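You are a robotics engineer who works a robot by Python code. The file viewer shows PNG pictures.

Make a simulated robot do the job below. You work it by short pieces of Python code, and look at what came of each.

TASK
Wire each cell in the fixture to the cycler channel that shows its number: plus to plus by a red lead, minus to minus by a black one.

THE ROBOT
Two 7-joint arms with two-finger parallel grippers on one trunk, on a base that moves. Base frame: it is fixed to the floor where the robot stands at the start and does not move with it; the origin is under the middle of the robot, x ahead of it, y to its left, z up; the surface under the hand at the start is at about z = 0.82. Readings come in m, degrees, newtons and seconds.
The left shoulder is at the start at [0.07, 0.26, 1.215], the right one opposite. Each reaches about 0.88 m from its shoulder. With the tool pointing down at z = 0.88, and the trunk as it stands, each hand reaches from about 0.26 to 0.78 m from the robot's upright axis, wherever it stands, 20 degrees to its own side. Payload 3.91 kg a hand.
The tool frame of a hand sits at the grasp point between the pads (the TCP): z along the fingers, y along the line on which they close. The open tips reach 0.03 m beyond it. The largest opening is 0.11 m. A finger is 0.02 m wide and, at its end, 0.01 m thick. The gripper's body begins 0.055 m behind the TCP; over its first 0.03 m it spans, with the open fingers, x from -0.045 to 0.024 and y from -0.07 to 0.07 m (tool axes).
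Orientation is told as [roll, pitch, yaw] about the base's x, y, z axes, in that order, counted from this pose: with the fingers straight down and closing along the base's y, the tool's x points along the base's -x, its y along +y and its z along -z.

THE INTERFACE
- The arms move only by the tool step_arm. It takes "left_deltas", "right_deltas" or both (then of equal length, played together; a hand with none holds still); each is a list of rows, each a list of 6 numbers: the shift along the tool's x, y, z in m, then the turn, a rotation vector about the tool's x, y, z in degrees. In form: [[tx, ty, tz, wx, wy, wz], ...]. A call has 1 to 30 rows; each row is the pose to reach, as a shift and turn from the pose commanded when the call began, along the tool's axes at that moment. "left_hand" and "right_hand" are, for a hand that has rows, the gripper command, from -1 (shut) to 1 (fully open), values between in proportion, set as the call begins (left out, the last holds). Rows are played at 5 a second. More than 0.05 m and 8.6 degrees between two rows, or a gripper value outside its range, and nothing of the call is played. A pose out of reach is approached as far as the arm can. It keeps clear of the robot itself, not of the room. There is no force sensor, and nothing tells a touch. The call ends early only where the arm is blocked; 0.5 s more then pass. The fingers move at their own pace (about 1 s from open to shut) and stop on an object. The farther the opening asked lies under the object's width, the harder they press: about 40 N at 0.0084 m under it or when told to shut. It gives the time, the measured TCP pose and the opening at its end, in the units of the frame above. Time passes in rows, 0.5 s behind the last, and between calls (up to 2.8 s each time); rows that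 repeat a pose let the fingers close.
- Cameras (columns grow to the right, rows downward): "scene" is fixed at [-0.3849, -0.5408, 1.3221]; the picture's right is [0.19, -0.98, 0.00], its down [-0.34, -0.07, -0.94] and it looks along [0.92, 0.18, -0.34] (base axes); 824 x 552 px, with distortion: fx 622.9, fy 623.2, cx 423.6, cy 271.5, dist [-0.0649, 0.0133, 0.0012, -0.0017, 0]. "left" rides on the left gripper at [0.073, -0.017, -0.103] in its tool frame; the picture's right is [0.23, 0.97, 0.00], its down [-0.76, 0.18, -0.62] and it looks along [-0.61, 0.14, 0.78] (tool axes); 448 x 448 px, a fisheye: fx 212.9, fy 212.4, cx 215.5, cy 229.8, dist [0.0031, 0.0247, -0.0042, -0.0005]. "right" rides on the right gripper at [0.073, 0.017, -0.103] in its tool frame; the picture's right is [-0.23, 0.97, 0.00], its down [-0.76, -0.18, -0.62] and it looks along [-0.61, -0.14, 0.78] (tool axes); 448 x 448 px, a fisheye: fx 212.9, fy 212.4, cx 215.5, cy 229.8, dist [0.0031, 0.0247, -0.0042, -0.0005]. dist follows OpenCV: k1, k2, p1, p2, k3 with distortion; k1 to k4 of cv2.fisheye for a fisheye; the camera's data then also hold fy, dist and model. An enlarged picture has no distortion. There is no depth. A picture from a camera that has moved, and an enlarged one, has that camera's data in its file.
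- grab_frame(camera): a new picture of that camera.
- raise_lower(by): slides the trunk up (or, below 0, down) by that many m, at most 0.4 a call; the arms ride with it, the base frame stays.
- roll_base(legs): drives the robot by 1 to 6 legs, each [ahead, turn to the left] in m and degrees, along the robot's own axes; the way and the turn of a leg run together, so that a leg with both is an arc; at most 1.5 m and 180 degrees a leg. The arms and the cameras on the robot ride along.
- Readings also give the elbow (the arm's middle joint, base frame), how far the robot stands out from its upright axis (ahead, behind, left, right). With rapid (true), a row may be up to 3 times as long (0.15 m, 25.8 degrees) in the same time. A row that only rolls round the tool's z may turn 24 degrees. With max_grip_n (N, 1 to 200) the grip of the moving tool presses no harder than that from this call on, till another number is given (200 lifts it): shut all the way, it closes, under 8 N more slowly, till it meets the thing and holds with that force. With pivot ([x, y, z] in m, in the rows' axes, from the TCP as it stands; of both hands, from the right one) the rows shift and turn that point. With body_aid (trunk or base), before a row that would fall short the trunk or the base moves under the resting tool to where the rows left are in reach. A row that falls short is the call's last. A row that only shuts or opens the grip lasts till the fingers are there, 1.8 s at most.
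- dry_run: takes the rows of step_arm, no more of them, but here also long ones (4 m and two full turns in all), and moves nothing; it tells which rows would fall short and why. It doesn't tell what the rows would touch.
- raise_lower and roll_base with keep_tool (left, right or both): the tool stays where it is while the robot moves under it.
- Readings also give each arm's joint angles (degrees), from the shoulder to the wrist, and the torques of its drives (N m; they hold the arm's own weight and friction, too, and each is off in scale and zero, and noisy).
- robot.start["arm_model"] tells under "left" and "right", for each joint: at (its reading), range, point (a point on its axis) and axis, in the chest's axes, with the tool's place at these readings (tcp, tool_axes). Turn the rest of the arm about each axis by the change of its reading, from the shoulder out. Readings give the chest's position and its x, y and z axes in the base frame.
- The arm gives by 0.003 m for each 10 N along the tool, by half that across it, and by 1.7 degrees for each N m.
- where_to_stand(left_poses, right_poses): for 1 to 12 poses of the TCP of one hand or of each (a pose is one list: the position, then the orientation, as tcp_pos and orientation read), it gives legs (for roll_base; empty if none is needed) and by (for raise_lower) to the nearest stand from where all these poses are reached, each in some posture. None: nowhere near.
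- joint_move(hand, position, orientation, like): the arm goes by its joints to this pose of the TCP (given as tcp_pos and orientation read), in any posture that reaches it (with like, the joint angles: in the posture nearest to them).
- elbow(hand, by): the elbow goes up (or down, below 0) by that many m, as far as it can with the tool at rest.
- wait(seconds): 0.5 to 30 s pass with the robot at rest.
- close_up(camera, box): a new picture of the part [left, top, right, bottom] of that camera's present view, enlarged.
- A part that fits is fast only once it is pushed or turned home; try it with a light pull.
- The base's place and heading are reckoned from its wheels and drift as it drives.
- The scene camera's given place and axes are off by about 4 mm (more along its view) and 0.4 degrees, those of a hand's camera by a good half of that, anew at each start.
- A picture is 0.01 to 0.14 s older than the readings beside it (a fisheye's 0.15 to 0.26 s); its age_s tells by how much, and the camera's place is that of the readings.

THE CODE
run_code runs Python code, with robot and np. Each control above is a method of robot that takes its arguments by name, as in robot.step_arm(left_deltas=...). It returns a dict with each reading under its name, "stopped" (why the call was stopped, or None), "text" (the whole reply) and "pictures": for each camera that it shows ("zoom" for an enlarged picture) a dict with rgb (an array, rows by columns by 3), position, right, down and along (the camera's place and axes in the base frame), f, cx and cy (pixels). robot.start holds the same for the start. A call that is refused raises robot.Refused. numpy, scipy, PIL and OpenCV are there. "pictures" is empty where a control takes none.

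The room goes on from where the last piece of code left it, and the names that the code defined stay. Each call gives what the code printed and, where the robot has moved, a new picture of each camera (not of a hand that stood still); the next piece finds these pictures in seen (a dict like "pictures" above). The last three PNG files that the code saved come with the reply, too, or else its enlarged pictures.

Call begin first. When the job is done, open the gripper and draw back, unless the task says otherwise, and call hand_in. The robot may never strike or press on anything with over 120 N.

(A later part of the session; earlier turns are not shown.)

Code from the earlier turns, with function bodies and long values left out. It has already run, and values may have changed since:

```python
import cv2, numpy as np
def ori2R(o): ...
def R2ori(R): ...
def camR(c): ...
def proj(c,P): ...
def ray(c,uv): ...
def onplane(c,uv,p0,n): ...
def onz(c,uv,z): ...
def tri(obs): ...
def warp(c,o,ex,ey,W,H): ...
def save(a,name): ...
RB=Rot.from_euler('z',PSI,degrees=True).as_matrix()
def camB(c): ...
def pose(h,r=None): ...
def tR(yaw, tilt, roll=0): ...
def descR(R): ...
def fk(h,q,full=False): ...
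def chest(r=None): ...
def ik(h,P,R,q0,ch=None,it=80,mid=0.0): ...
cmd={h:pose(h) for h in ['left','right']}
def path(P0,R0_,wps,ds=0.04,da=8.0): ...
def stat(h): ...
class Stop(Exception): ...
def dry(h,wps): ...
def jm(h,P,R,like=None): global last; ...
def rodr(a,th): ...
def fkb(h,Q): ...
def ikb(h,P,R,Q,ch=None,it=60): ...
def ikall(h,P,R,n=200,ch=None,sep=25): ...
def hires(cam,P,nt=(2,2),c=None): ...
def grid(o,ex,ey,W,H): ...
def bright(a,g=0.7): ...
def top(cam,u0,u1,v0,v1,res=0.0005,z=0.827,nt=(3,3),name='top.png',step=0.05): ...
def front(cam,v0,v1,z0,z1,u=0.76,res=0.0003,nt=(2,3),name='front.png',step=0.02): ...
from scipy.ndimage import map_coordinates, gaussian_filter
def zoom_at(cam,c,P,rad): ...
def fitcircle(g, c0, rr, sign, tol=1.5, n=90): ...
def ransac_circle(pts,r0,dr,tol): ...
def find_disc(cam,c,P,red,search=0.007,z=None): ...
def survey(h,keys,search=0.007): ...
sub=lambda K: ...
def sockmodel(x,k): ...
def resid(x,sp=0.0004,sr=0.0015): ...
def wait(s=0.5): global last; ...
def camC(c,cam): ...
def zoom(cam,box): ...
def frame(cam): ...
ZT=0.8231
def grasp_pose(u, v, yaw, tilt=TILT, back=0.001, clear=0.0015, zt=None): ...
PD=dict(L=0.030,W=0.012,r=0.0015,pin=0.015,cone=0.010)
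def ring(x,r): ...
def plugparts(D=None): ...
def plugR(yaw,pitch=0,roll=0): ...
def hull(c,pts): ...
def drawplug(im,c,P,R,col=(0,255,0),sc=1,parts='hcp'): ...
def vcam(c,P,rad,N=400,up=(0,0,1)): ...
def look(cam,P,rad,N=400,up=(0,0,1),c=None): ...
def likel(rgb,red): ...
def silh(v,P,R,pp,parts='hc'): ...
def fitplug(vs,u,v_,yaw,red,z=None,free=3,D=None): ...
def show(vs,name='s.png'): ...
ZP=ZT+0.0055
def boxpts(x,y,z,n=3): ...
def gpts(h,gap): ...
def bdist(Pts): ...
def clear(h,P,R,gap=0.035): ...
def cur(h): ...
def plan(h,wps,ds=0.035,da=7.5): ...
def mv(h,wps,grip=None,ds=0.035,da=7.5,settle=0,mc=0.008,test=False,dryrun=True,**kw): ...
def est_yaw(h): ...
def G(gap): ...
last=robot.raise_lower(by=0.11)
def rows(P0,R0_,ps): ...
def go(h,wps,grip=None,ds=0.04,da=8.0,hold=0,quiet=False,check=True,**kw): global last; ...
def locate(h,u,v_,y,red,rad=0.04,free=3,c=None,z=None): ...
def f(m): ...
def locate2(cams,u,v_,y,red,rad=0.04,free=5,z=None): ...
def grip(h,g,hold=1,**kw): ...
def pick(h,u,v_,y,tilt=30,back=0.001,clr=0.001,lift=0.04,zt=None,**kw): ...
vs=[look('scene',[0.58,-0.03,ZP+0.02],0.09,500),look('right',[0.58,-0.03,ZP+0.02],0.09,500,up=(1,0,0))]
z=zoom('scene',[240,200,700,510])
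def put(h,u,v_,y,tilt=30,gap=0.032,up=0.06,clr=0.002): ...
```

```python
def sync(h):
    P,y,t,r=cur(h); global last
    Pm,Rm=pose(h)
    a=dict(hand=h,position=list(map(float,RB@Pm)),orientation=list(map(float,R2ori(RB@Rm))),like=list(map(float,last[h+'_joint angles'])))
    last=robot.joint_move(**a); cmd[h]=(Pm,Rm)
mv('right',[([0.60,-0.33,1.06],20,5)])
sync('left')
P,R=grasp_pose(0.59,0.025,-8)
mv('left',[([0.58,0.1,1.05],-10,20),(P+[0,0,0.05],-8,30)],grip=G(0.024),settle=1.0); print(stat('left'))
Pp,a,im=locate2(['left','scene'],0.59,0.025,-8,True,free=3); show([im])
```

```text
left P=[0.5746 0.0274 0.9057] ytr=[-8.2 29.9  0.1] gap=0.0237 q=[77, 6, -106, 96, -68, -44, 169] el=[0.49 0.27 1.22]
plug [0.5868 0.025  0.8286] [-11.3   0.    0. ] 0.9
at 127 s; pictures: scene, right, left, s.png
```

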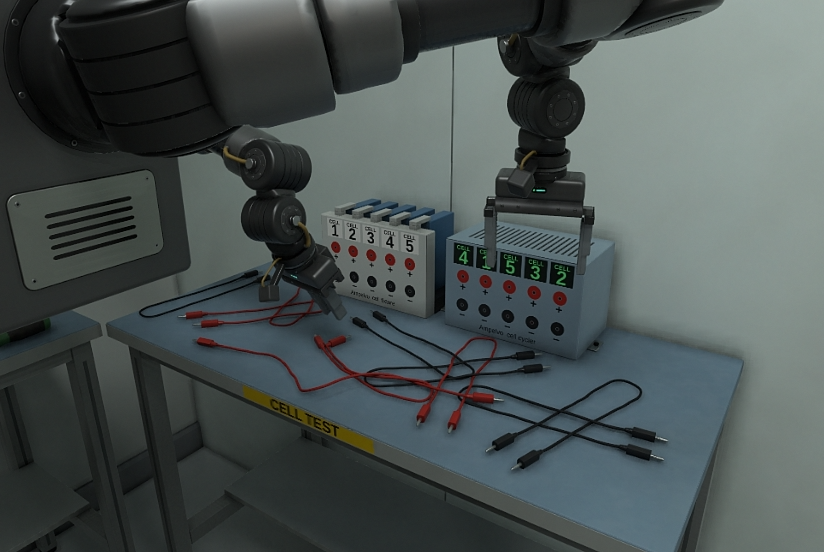

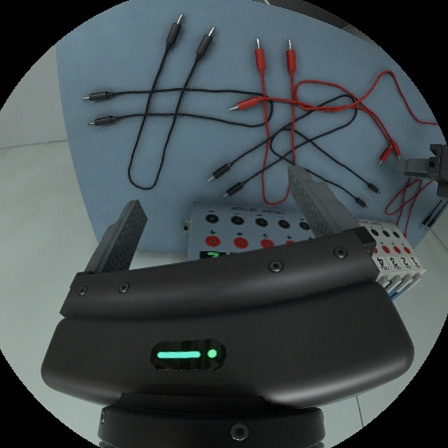

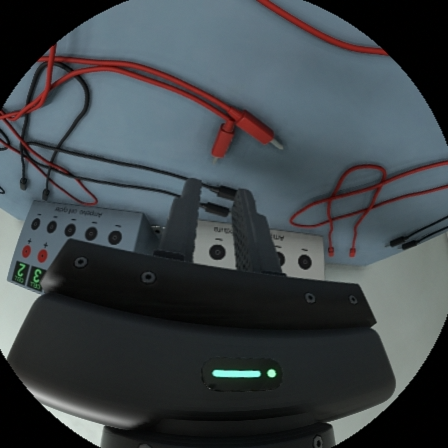

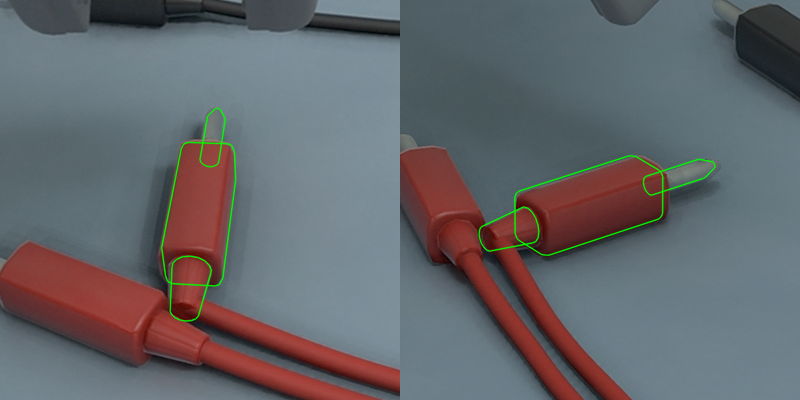

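```python
pick('left',Pp[0],Pp[1],a[0],back=-0.003)
P,R=cmd['left']; tip=P+0.03*R[:,2]
vs=[look('left',tip+[0,0,0],0.025),look('scene',tip,0.04),look('right',tip,0.04)]
show([bright(v['rgb'],0.6) for v in vs])
```

```text
at [ 0.0003 -0.0008  0.0003]
gap 0.0107
left P=[0.5757 0.0272 0.8955] ytr=[-11.5  30.    0. ] gap=0.0107 q=[73, 8, -103, 95, -66, -46, 159] el=[0.48 0.29 1.19]
at 132 s; pictures: scene, left, s.png
```

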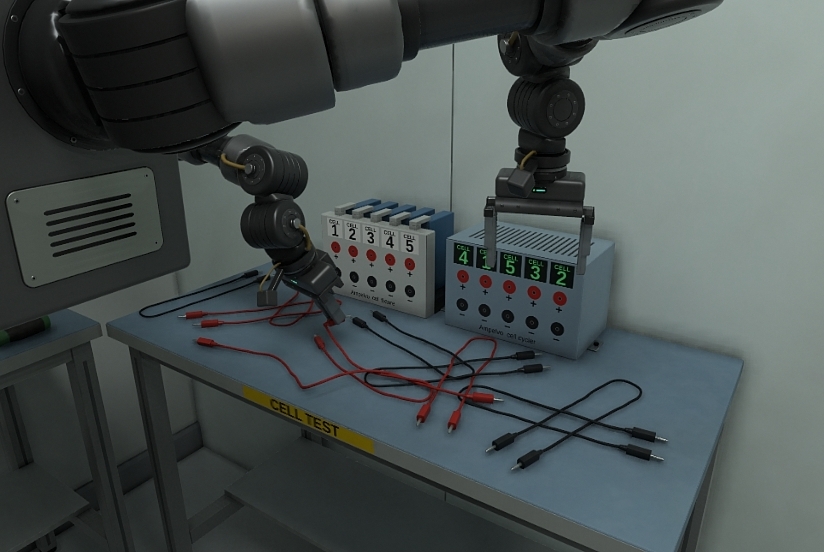

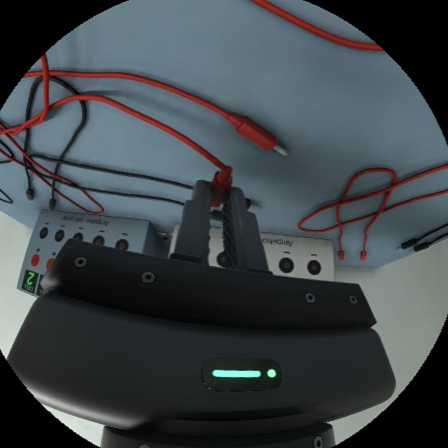

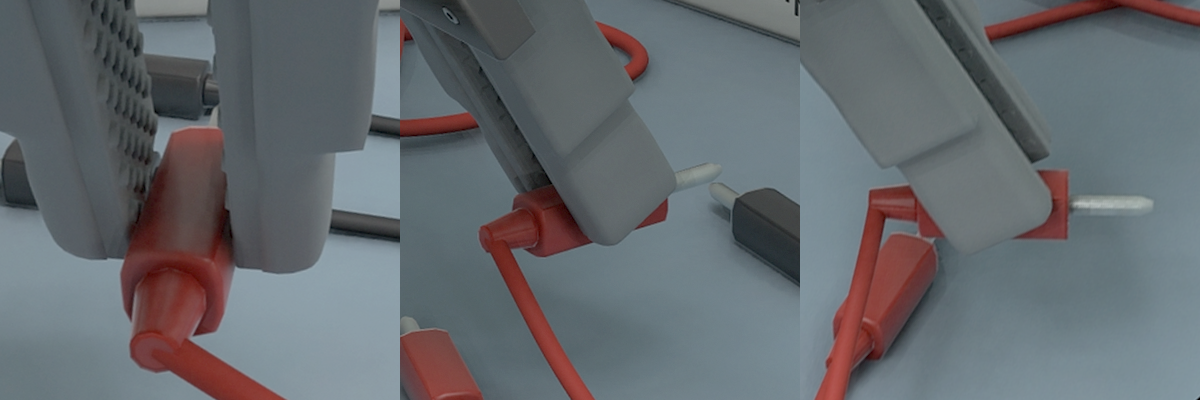

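```python
mv('left',[([0.55,0.06,0.96],-15,30),([0.51,0.17,0.94],-20,30)],ds=0.025)
put('left',0.535,0.175,-20)
mv('left',[([0.58,0.16,1.02],-20,5)],grip=1,settle=1.0)
a=top('left',0.40,0.70,-0.15,0.36,res=0.0005,name='top.png',nt=(2,3))
```

```text
left P=[0.5179 0.1798 0.9163] ytr=[-19.9  30.    0. ] gap=0.0317 q=[74, 37, -102, 123, -60, -49, 144] el=[0.42 0.46 1.21]
at 143 s; pictures: scene, left, top.png
```

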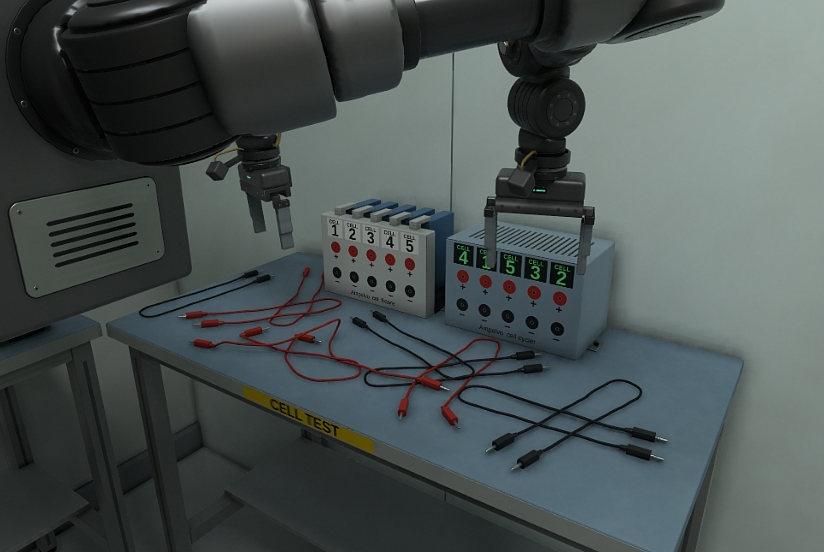

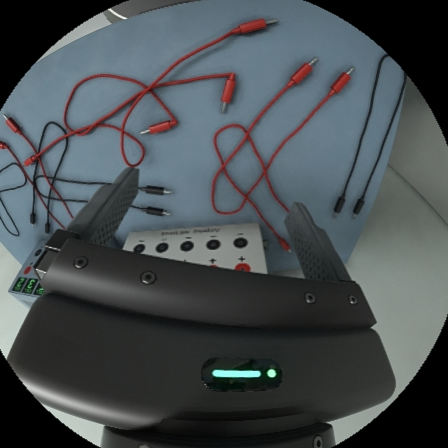

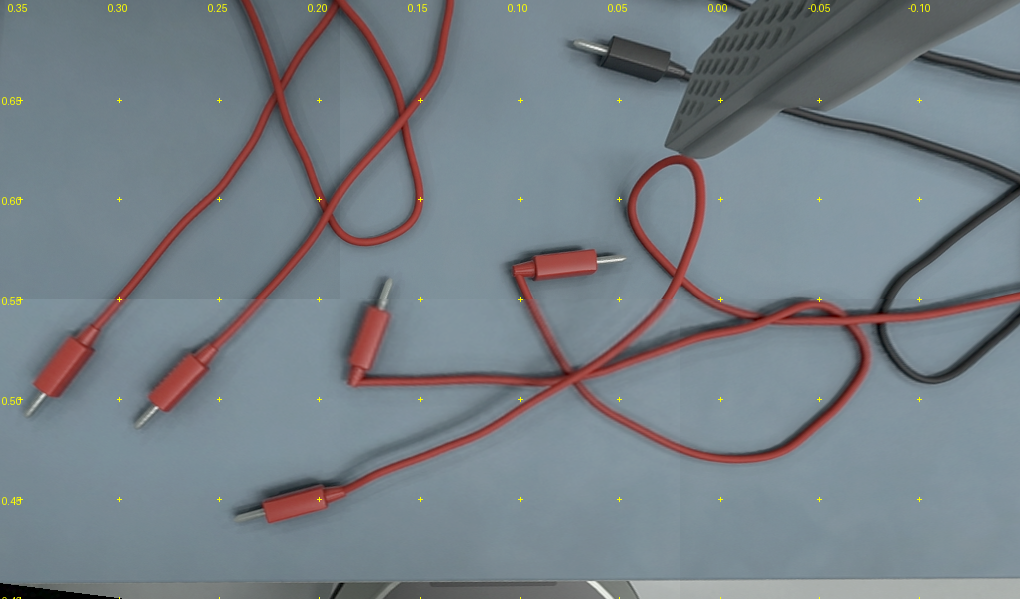

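```python
mv('left',[([0.6,0.35,1.10],-20,10)])
sync('right'); mv('right',[([0.64,-0.22,1.06],5,0)],settle=1.0)
a=top('right',0.40,0.78,-0.56,0.12,res=0.0006,name='top.png',nt=(2,4))
```

```text
at 149 s; pictures: scene, right, left, top.png
```

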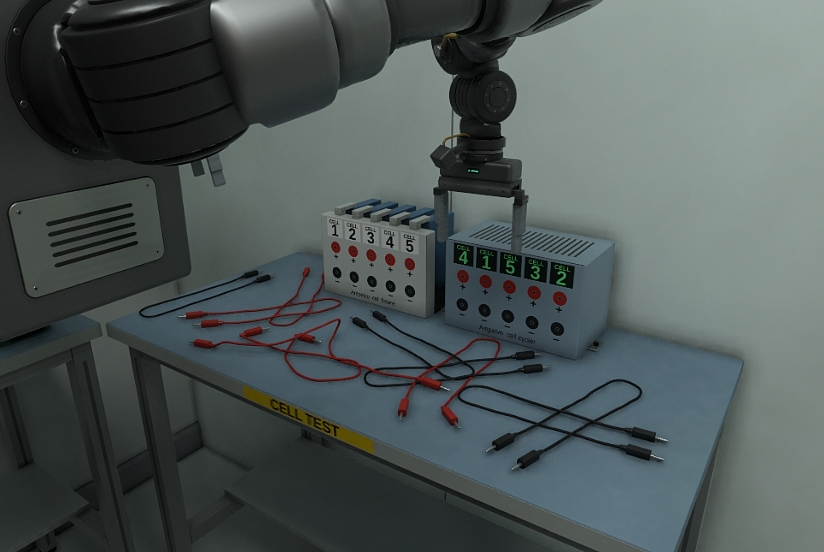

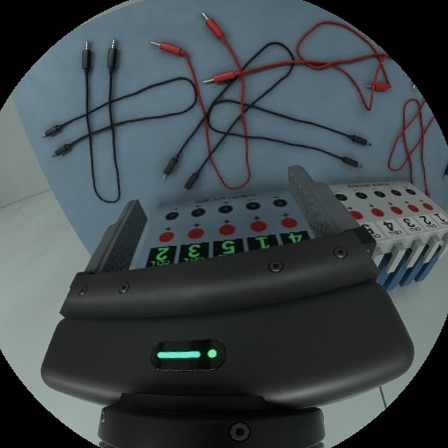

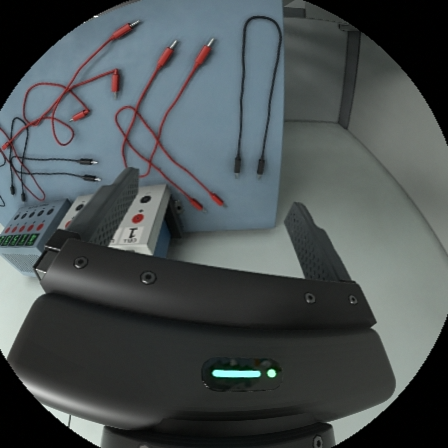

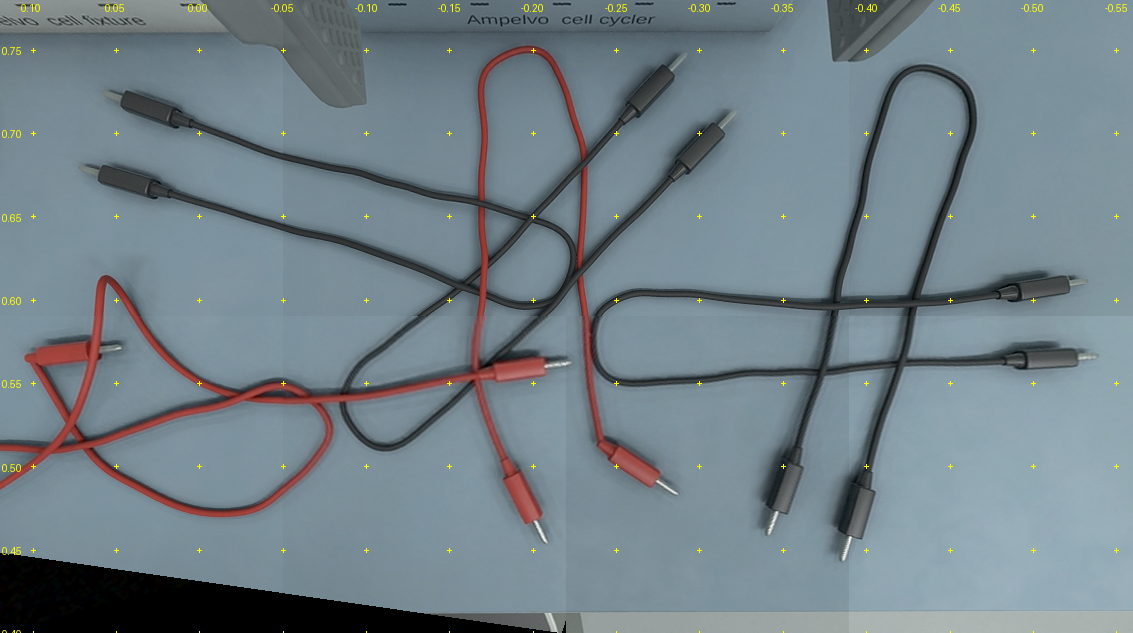

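```python
a=top('right',0.49,0.71,-0.28,-0.06,res=0.00025,name='top.png',nt=(3,3),z=0.83)
a=top('right',0.53,0.63,-0.46,-0.34,res=0.0003,name='top2.png',nt=(1,1),z=0.83)
```

```text
at 149 s; pictures: top.png, top2.png
```

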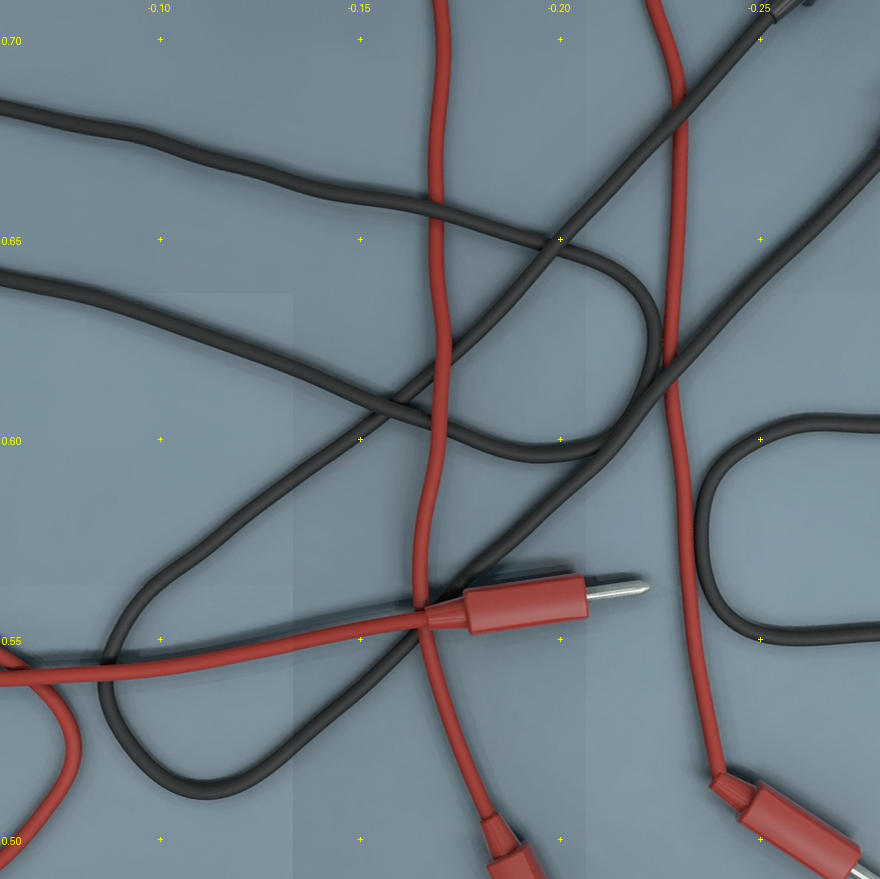

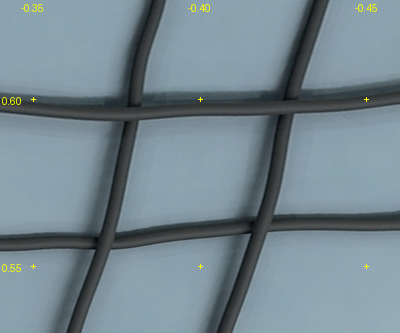

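```python
mv('right',[([0.58,-0.42,1.08],20,5)])
sync('left')
P,R=grasp_pose(0.559,-0.192,-85)
mv('left',[([0.56,0.05,1.03],-70,20),(P+[0,0,0.05],-85,30)],grip=G(0.028),settle=1.0); print(stat('left'))
Pp,a,im=locate2(['left','scene'],0.559,-0.192,-85,True,free=5); show([im])
```

```text
left P=[ 0.5569 -0.1755  0.9067] ytr=[-85.2  30.   -0.2] gap=0.0284 q=[80, -10, -111, 68, -39, 1, 84] el=[0.48 0.17 1.22]
plug [ 0.5582 -0.1906  0.8294] [-82.5  -5.7   0. ] 0.91
at 156 s; pictures: scene, right, left, s.png
```

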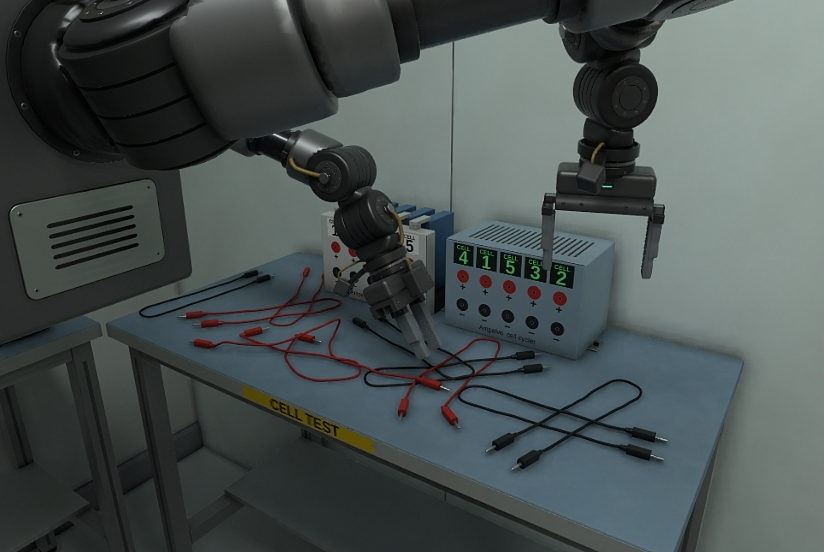

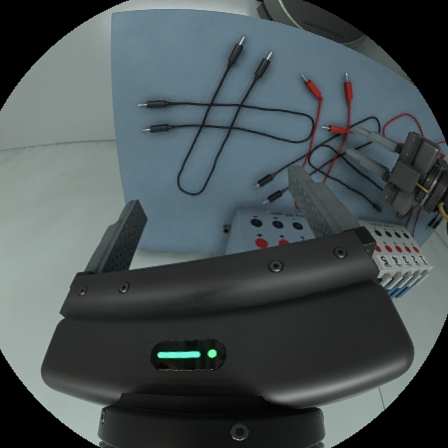

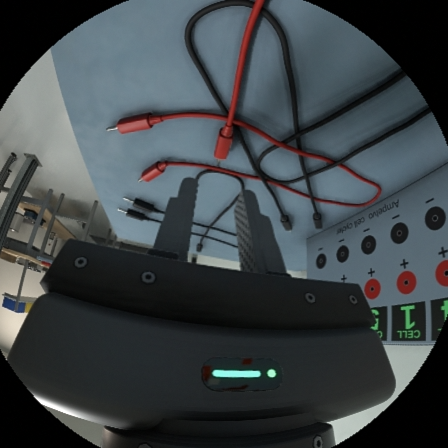

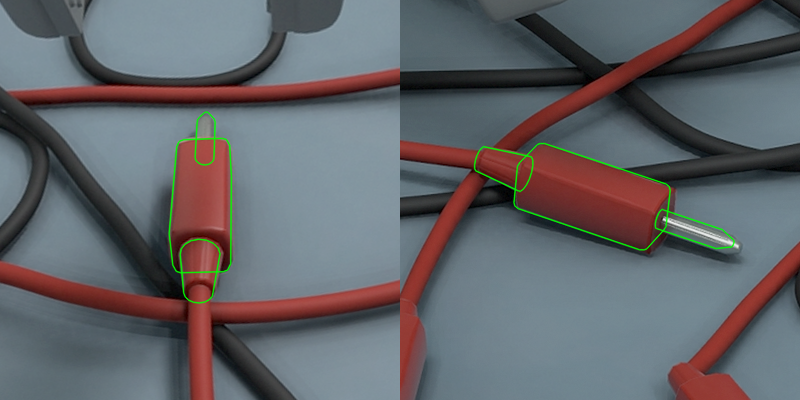

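```python
pick('left',0.5585,-0.192,-82.5,tilt=20,back=-0.004,clr=0.005)
mv('left',[([0.51,-0.16,0.93],-90,20)],ds=0.02)
put('left',0.462,-0.135,-95,tilt=20,clr=0.006)
mv('left',[([0.58,0.2,1.06],-40,10)],grip=1,settle=1.0)
z=zoom('scene',[170,240,570,470]); save(bright(z['rgb']),'s.png')
```

```text
at [-0.0014 -0.0001  0.0007]
gap 0.0104
left P=[ 0.5591 -0.1873  0.9009] ytr=[-82.6  19.7   0.1] gap=0.0104 q=[82, -20, -114, 56, -48, 6, 88] el=[0.46 0.11 1.23]
left P=[ 0.4639 -0.1255  0.9215] ytr=[-94.9  20.   -0.1] gap=0.0315 q=[86, -8, -112, 92, -48, -5, 92] el=[0.49 0.18 1.26]
at 173 s; pictures: scene, left, s.png
```

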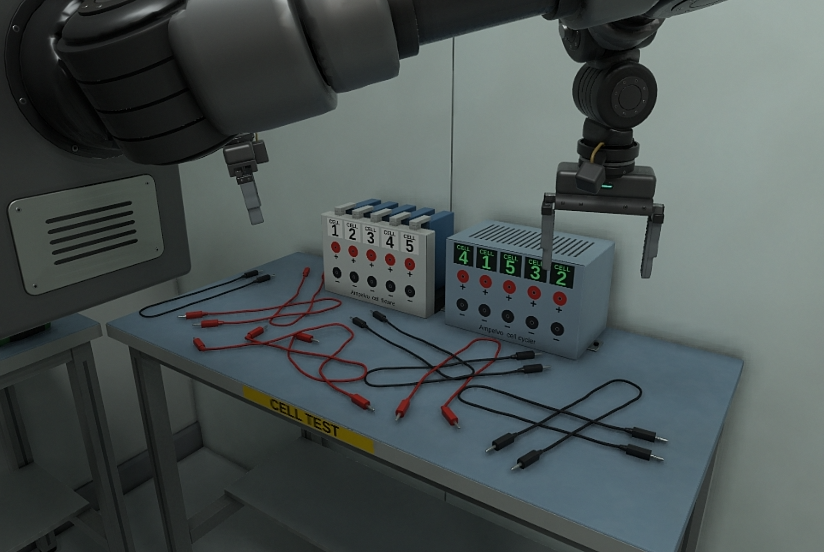

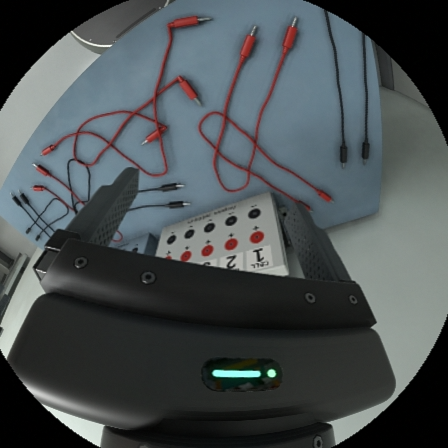

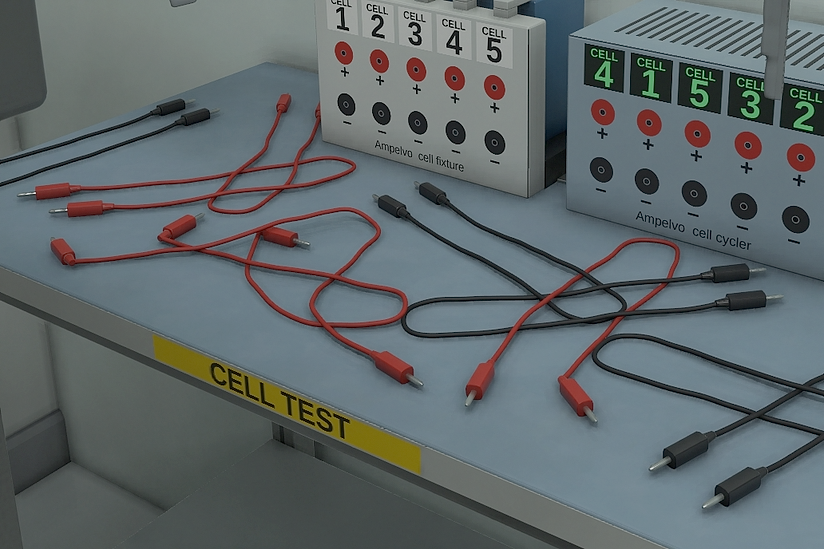

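```python
mv('left',[([0.58,0.38,1.10],-30,10)])
sync('right')
P,R=grasp_pose(0.671,0.044,75)
print(clear('right',P,R))
mv('right',[([0.60,-0.1,1.04],60,20),(P+[0,0,0.05],75,30)],grip=G(0.028),settle=1.0); print(stat('right'))
Pp,a,im=locate2(['right','scene'],0.671,0.044,75,False,free=3); show([im])
mv('right',[([0.63,0.02,1.1],75,30),([0.6,0.02,1.42],75,50)],test=True)
```

```text
(np.float64(0.025557346559834215), np.float64(0.059385155339916174), np.float64(0.0014999999999999458))
right P=[0.6677 0.0287 0.9047] ytr=[75.1 29.9 -0.1] gap=0.0283 q=[84, 5, -119, 66, -30, 10, 84] el=[ 0.5  -0.26  1.25]
plug [0.6681 0.0406 0.8286] [74.6  0.   0. ] 0.95
ok [0.0317 0.0688 0.0839]
at 181 s; pictures: scene, right, left, s.png
```

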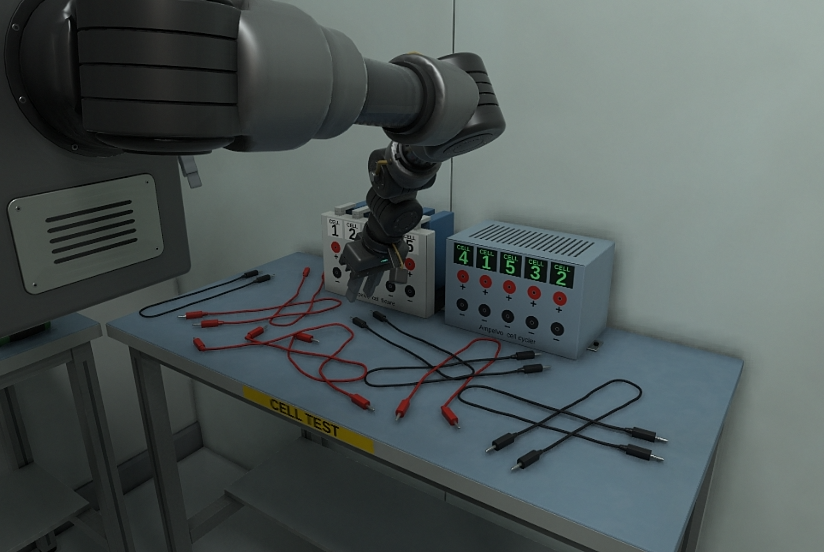

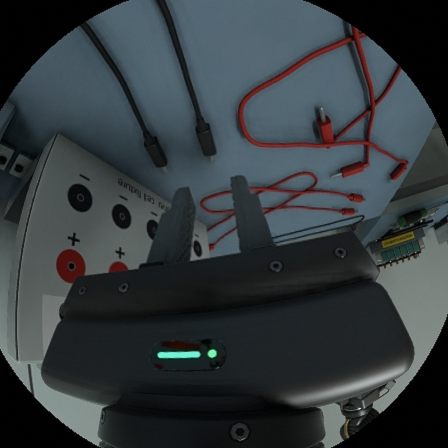

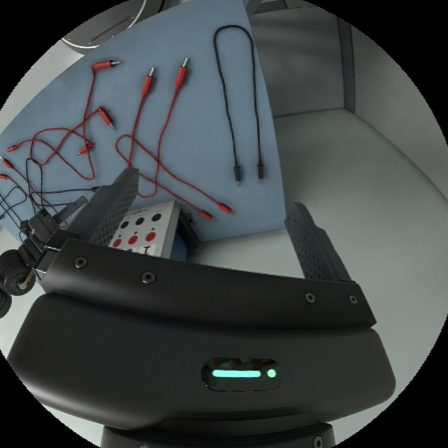

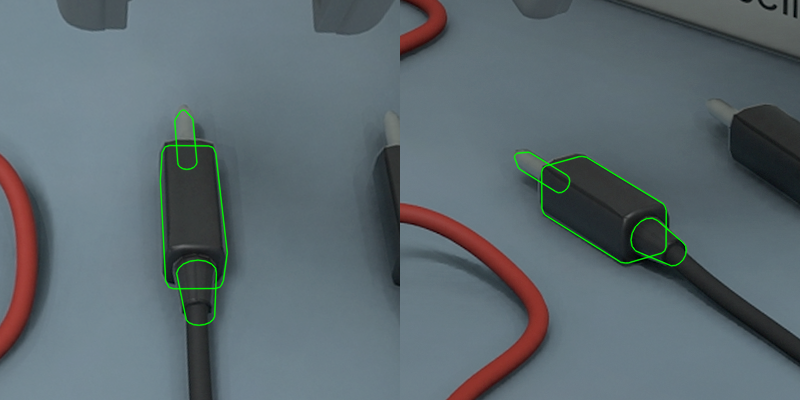

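```python
def likel(rgb,red):
    a=gaussian_filter(rgb.astype(float),(1.2,1.2,0))+2
    ch=(a[...,2]-a[...,0])/(a[...,2]+a[...,0]); bg=np.percentile(ch,65)
    s=np.clip((bg-0.06-ch)/0.03,-1,1)
    if not red: s[ch<-0.15]=-1
    return s
def silh(v,P,R,pp,parts='hcp'):
    N=v['rgb'].shape[0]; m=np.zeros((N,N),np.uint8)
    for k in parts: cv2.fillConvexPoly(m,np.round(hull(v,pp[k]@R.T+P)*16).astype(np.int32),255,cv2.LINE_AA,4)
    return m
PD.update(W=0.0106,r=0.002)
vs=[look(h,Pp,0.04) for h in ['right','scene']]
ims=[];
for vw in vs:
    P,a,q,_=fitplug(vw,Pp[0],Pp[1],75,False); print(P,np.round(a,1),q)
    ims.append(np.vstack([drawplug(bright(vw['rgb']),vw,P,plugR(*a)),np.repeat((127+127*likel(vw['rgb'],False)).astype(np.uint8)[...,None],3,2)]))
show(ims)
```

```text
[0.6687 0.0432 0.8286] [73.8  0.   0. ] 0.6329261333449072
[0.6701 0.0426 0.8286] [73.3  0.   0. ] 0.20956005105884543
at 181 s; pictures: s.png
```

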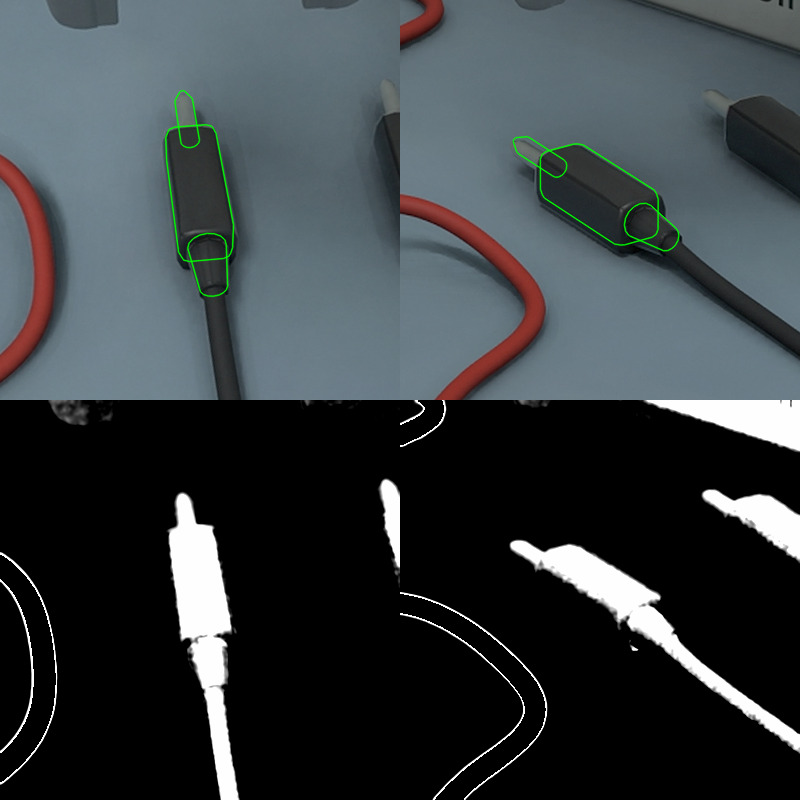

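```python
def likel(rgb,red):
    a=gaussian_filter(rgb.astype(float),(1.2,1.2,0))+2
    ch=(a[...,2]-a[...,0])/(a[...,2]+a[...,0]); bg=np.percentile(ch,65)
    s=np.clip((bg-0.06-ch)/0.03,-1,1)
    if not red:
        b=a[...,2]; s=np.maximum(s,np.clip((0.33-b/np.percentile(b,60))/0.05,-1,1)); s[ch<-0.15]=-1
    return s
ims=[]
for vw in vs[::-1]:
    P,a,q,_=fitplug(vw,Pp[0],Pp[1],75,False); print(P,np.round(a,1),q)
    ims.append(drawplug(bright(vw['rgb']),vw,P,plugR(*a)))
pick('right',P[0],P[1],a[0],back=-0.002)
def tipc(h): P,R=cmd[h]; return P+0.03*R[:,2]
ims.append(bright(look('right',tipc('right'),0.025)['rgb'],0.6)); show(ims)
mv('right',[([0.64,0.03,1.12],75,30)],ds=0.02,settle=0.5)
z=zoom('scene',[280,200,640,440]); save(bright(z['rgb']),'s2.png')
```

```text
[0.6678 0.0395 0.8286] [73.5  0.   0. ] 0.9573459211406373
[0.6683 0.0413 0.8286] [74.1  0.   0. ] 0.8477880674295621
at [-0.0002  0.0008  0.0004]
gap 0.0106
right P=[0.6654 0.0293 0.8956] ytr=[74.  29.8 -0.2] gap=0.0106 q=[83, 4, -119, 66, -30, 9, 85] el=[ 0.5  -0.26  1.24]
at 190 s; pictures: scene, right, s.png, s2.png
```

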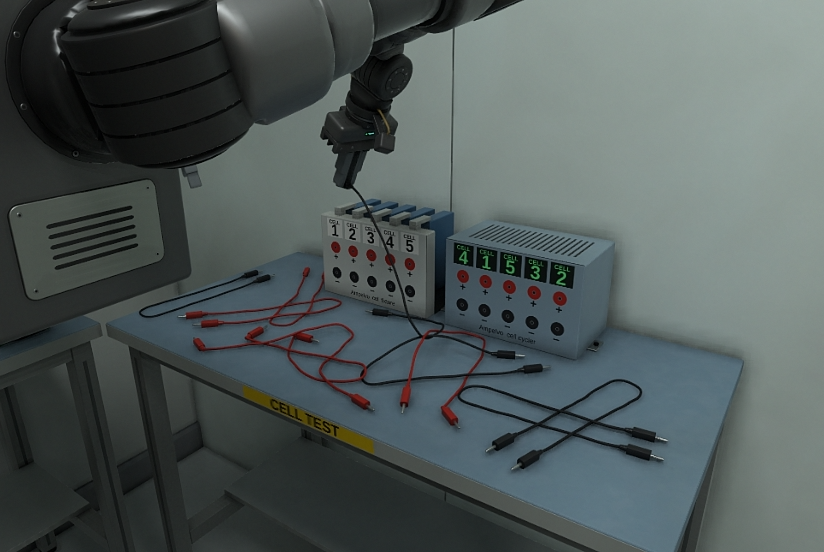

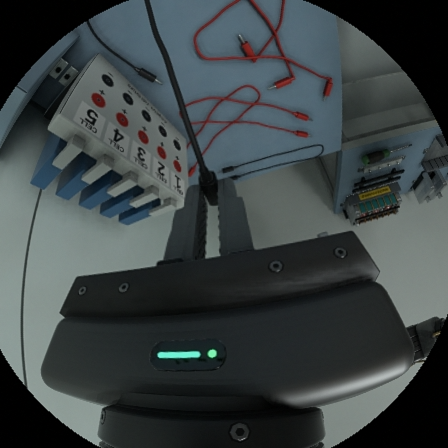

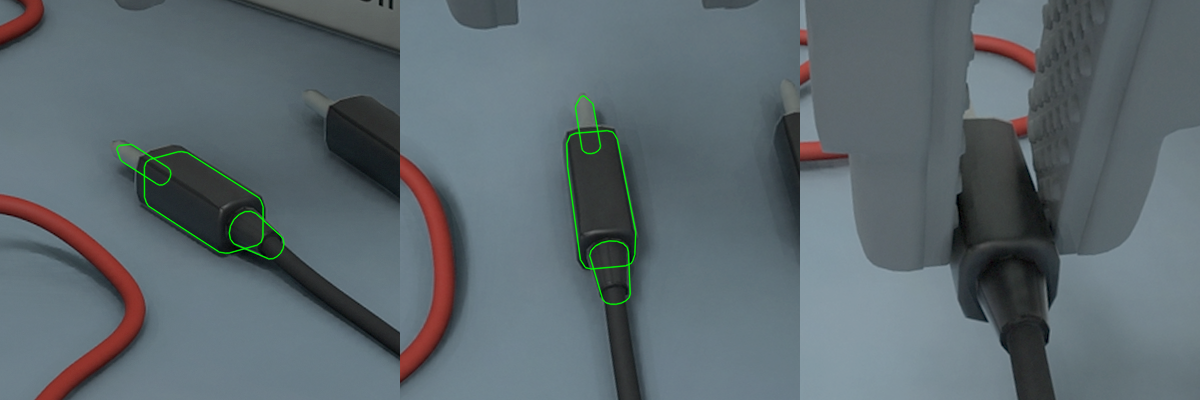

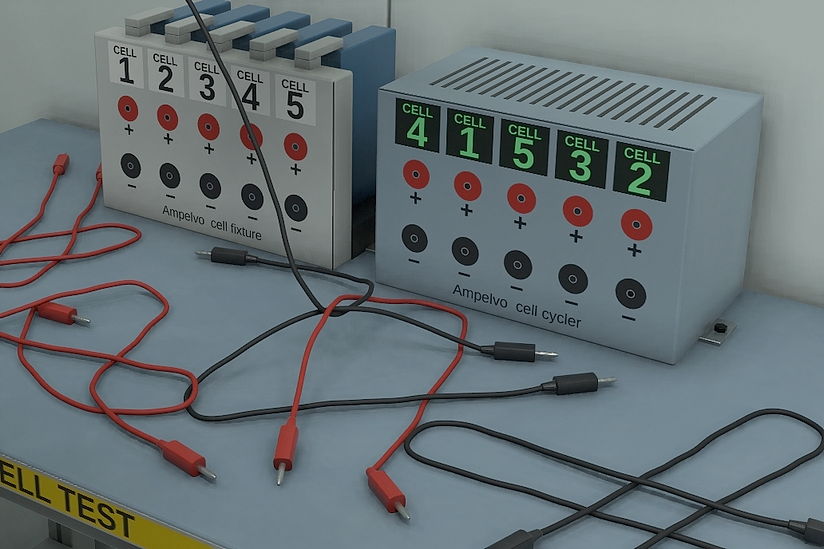

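```python
mv('right',[([0.63,-0.08,1.18],75,35),([0.63,-0.10,1.27],75,40)],ds=0.015,settle=1.0)
z=zoom('scene',[280,160,640,440]); save(bright(z['rgb']),'s2.png')
```

```text
at 195 s; pictures: scene, right, s2.png
```

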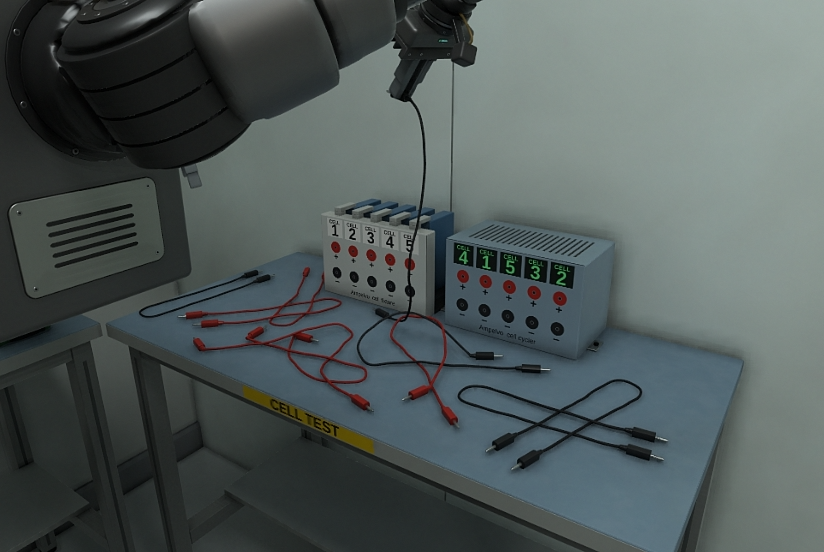

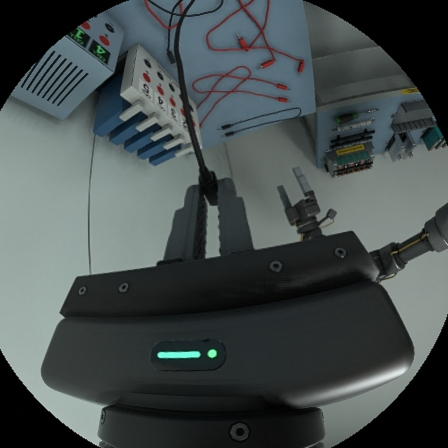

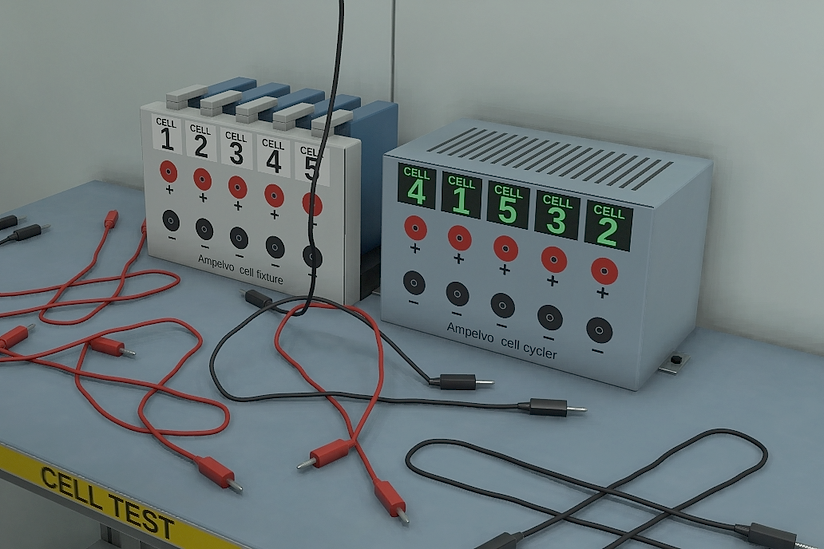

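```python
mv('right',[([0.63,-0.11,1.36],75,45)],ds=0.012,settle=1.0)
z=zoom('scene',[300,240,600,440]); save(bright(z['rgb']),'s2.png')
```

```text
at 198 s; pictures: scene, right, s2.png
```

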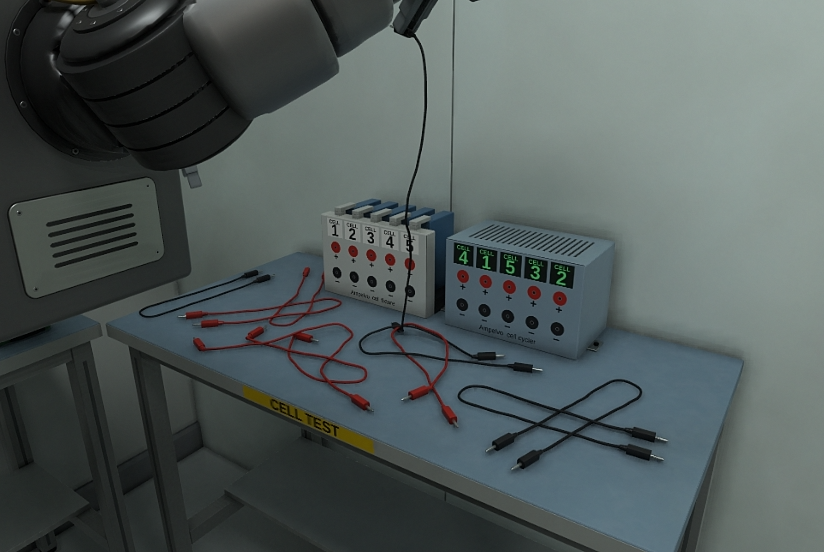

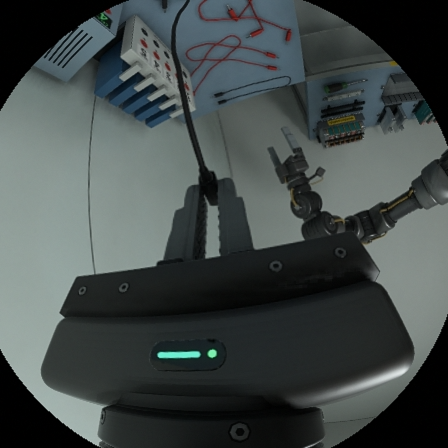

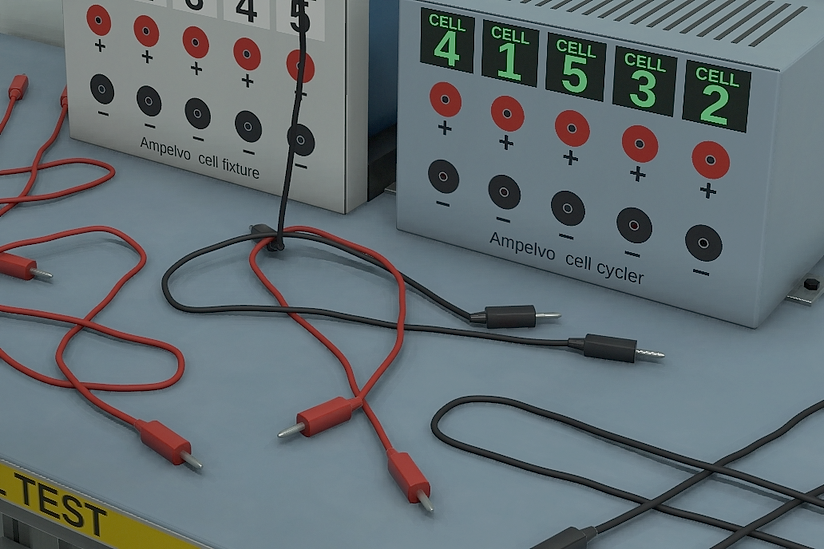

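```python
mv('right',[([0.64,-0.08,1.44],75,50)],ds=0.010,settle=1.5)
z=zoom('scene',[300,240,600,440]); save(bright(z['rgb']),'s2.png')
```

```text
at 203 s; pictures: scene, right, s2.png
```

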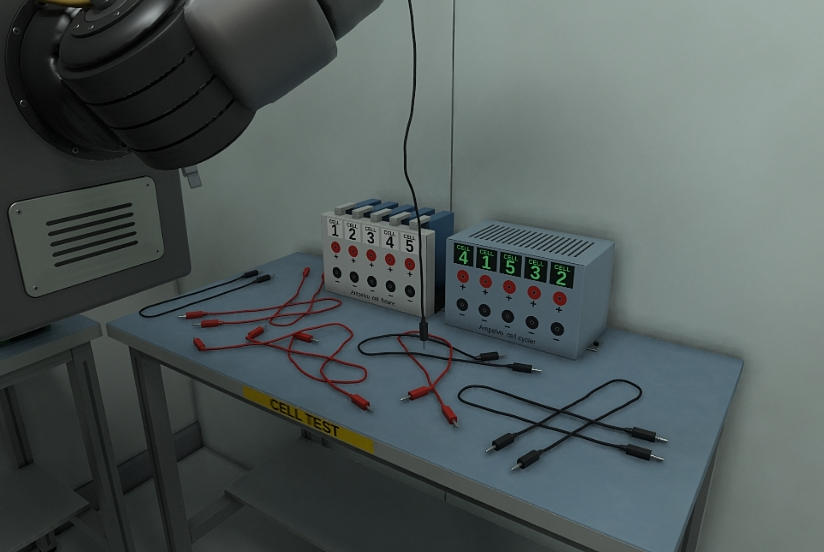

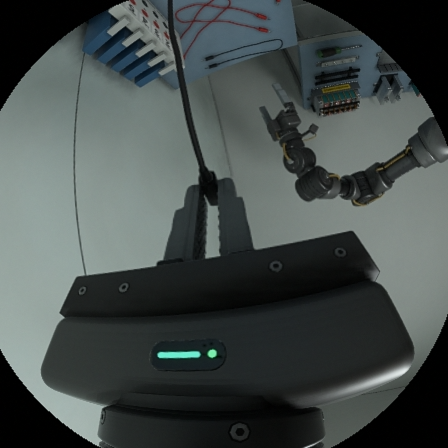

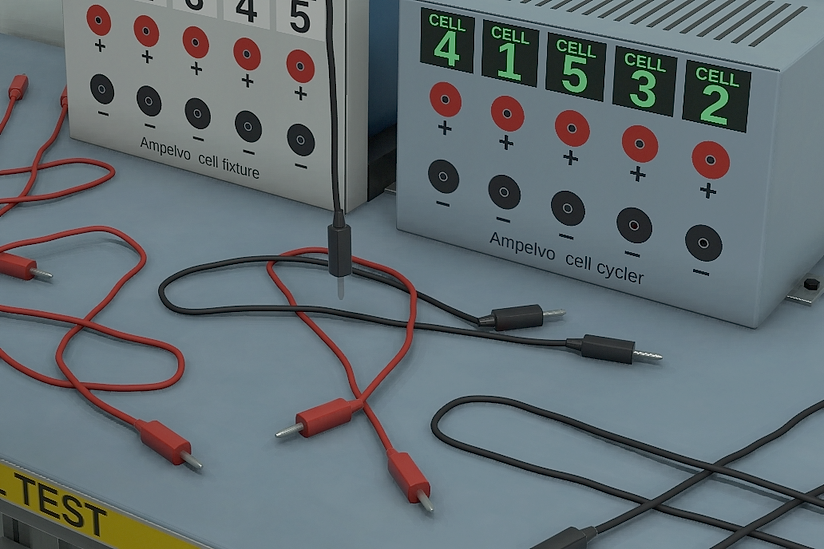

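```python
mv('right',[([0.68,0.05,1.45],60,50)],ds=0.012,settle=3)
print(stat('right'))
v1=look('scene',[0.67,0.03,0.88],0.09,500); v2=look('left',[0.67,0.03,0.88],0.09,500)
show([bright(v['rgb']) for v in (v1,v2)])
```

```text
right P=[0.6812 0.0494 1.4489] ytr=[60.  50.3  0.1] gap=0.0106 q=[128, 10, -96, 69, -49, 27, 113] el=[ 0.42 -0.29  1.53]
at 212 s; pictures: scene, right, s.png
```

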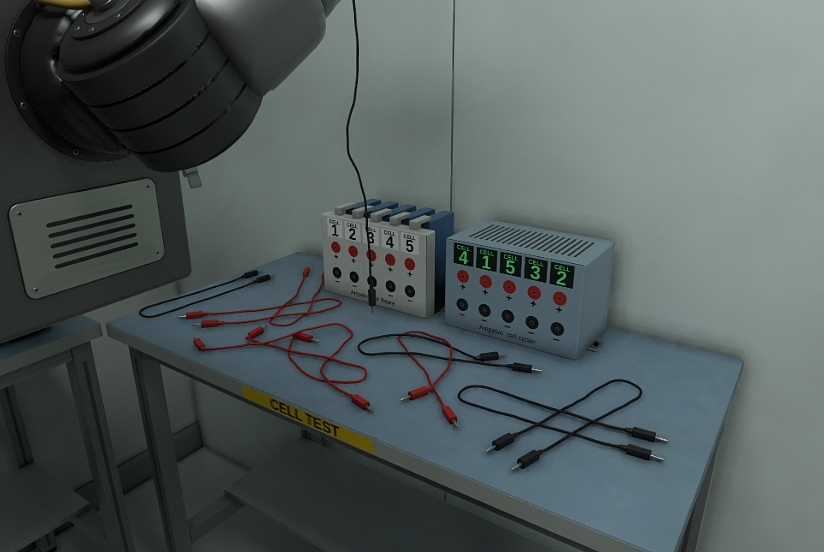

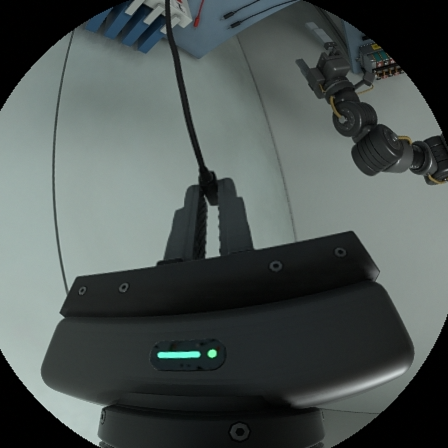

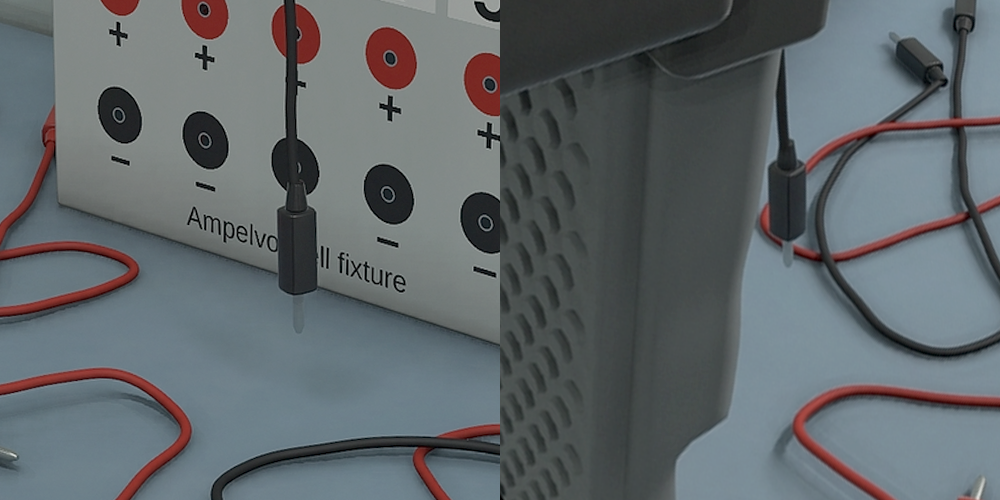

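```python
T,e=tri([(v1,(298,333)),(v2,(290,267))]); print(T,e, T-cmd['right'][0])
d=np.array([0.72,0.05,ZT])-T; P=cmd['right'][0]+d
mv('right',[(P+[0,0,0.015],60,50)],ds=0.008,settle=1.5)
mv('right',[(P+[-0.01,0,0.0],60,50),(P+[-0.07,0,-0.012],60,50),(P+[-0.12,0,-0.06],60,50)],ds=0.008,settle=0.5)
z=zoom('scene',[290,230,500,370]); save(bright(z['rgb']),'s2.png')
```

```text
[0.6651 0.0037 0.856 ] [0.00036058466406511583, 0.0003605846640650172] [-0.0149 -0.0463 -0.594 ]
at 222 s; pictures: scene, right, s2.png
```

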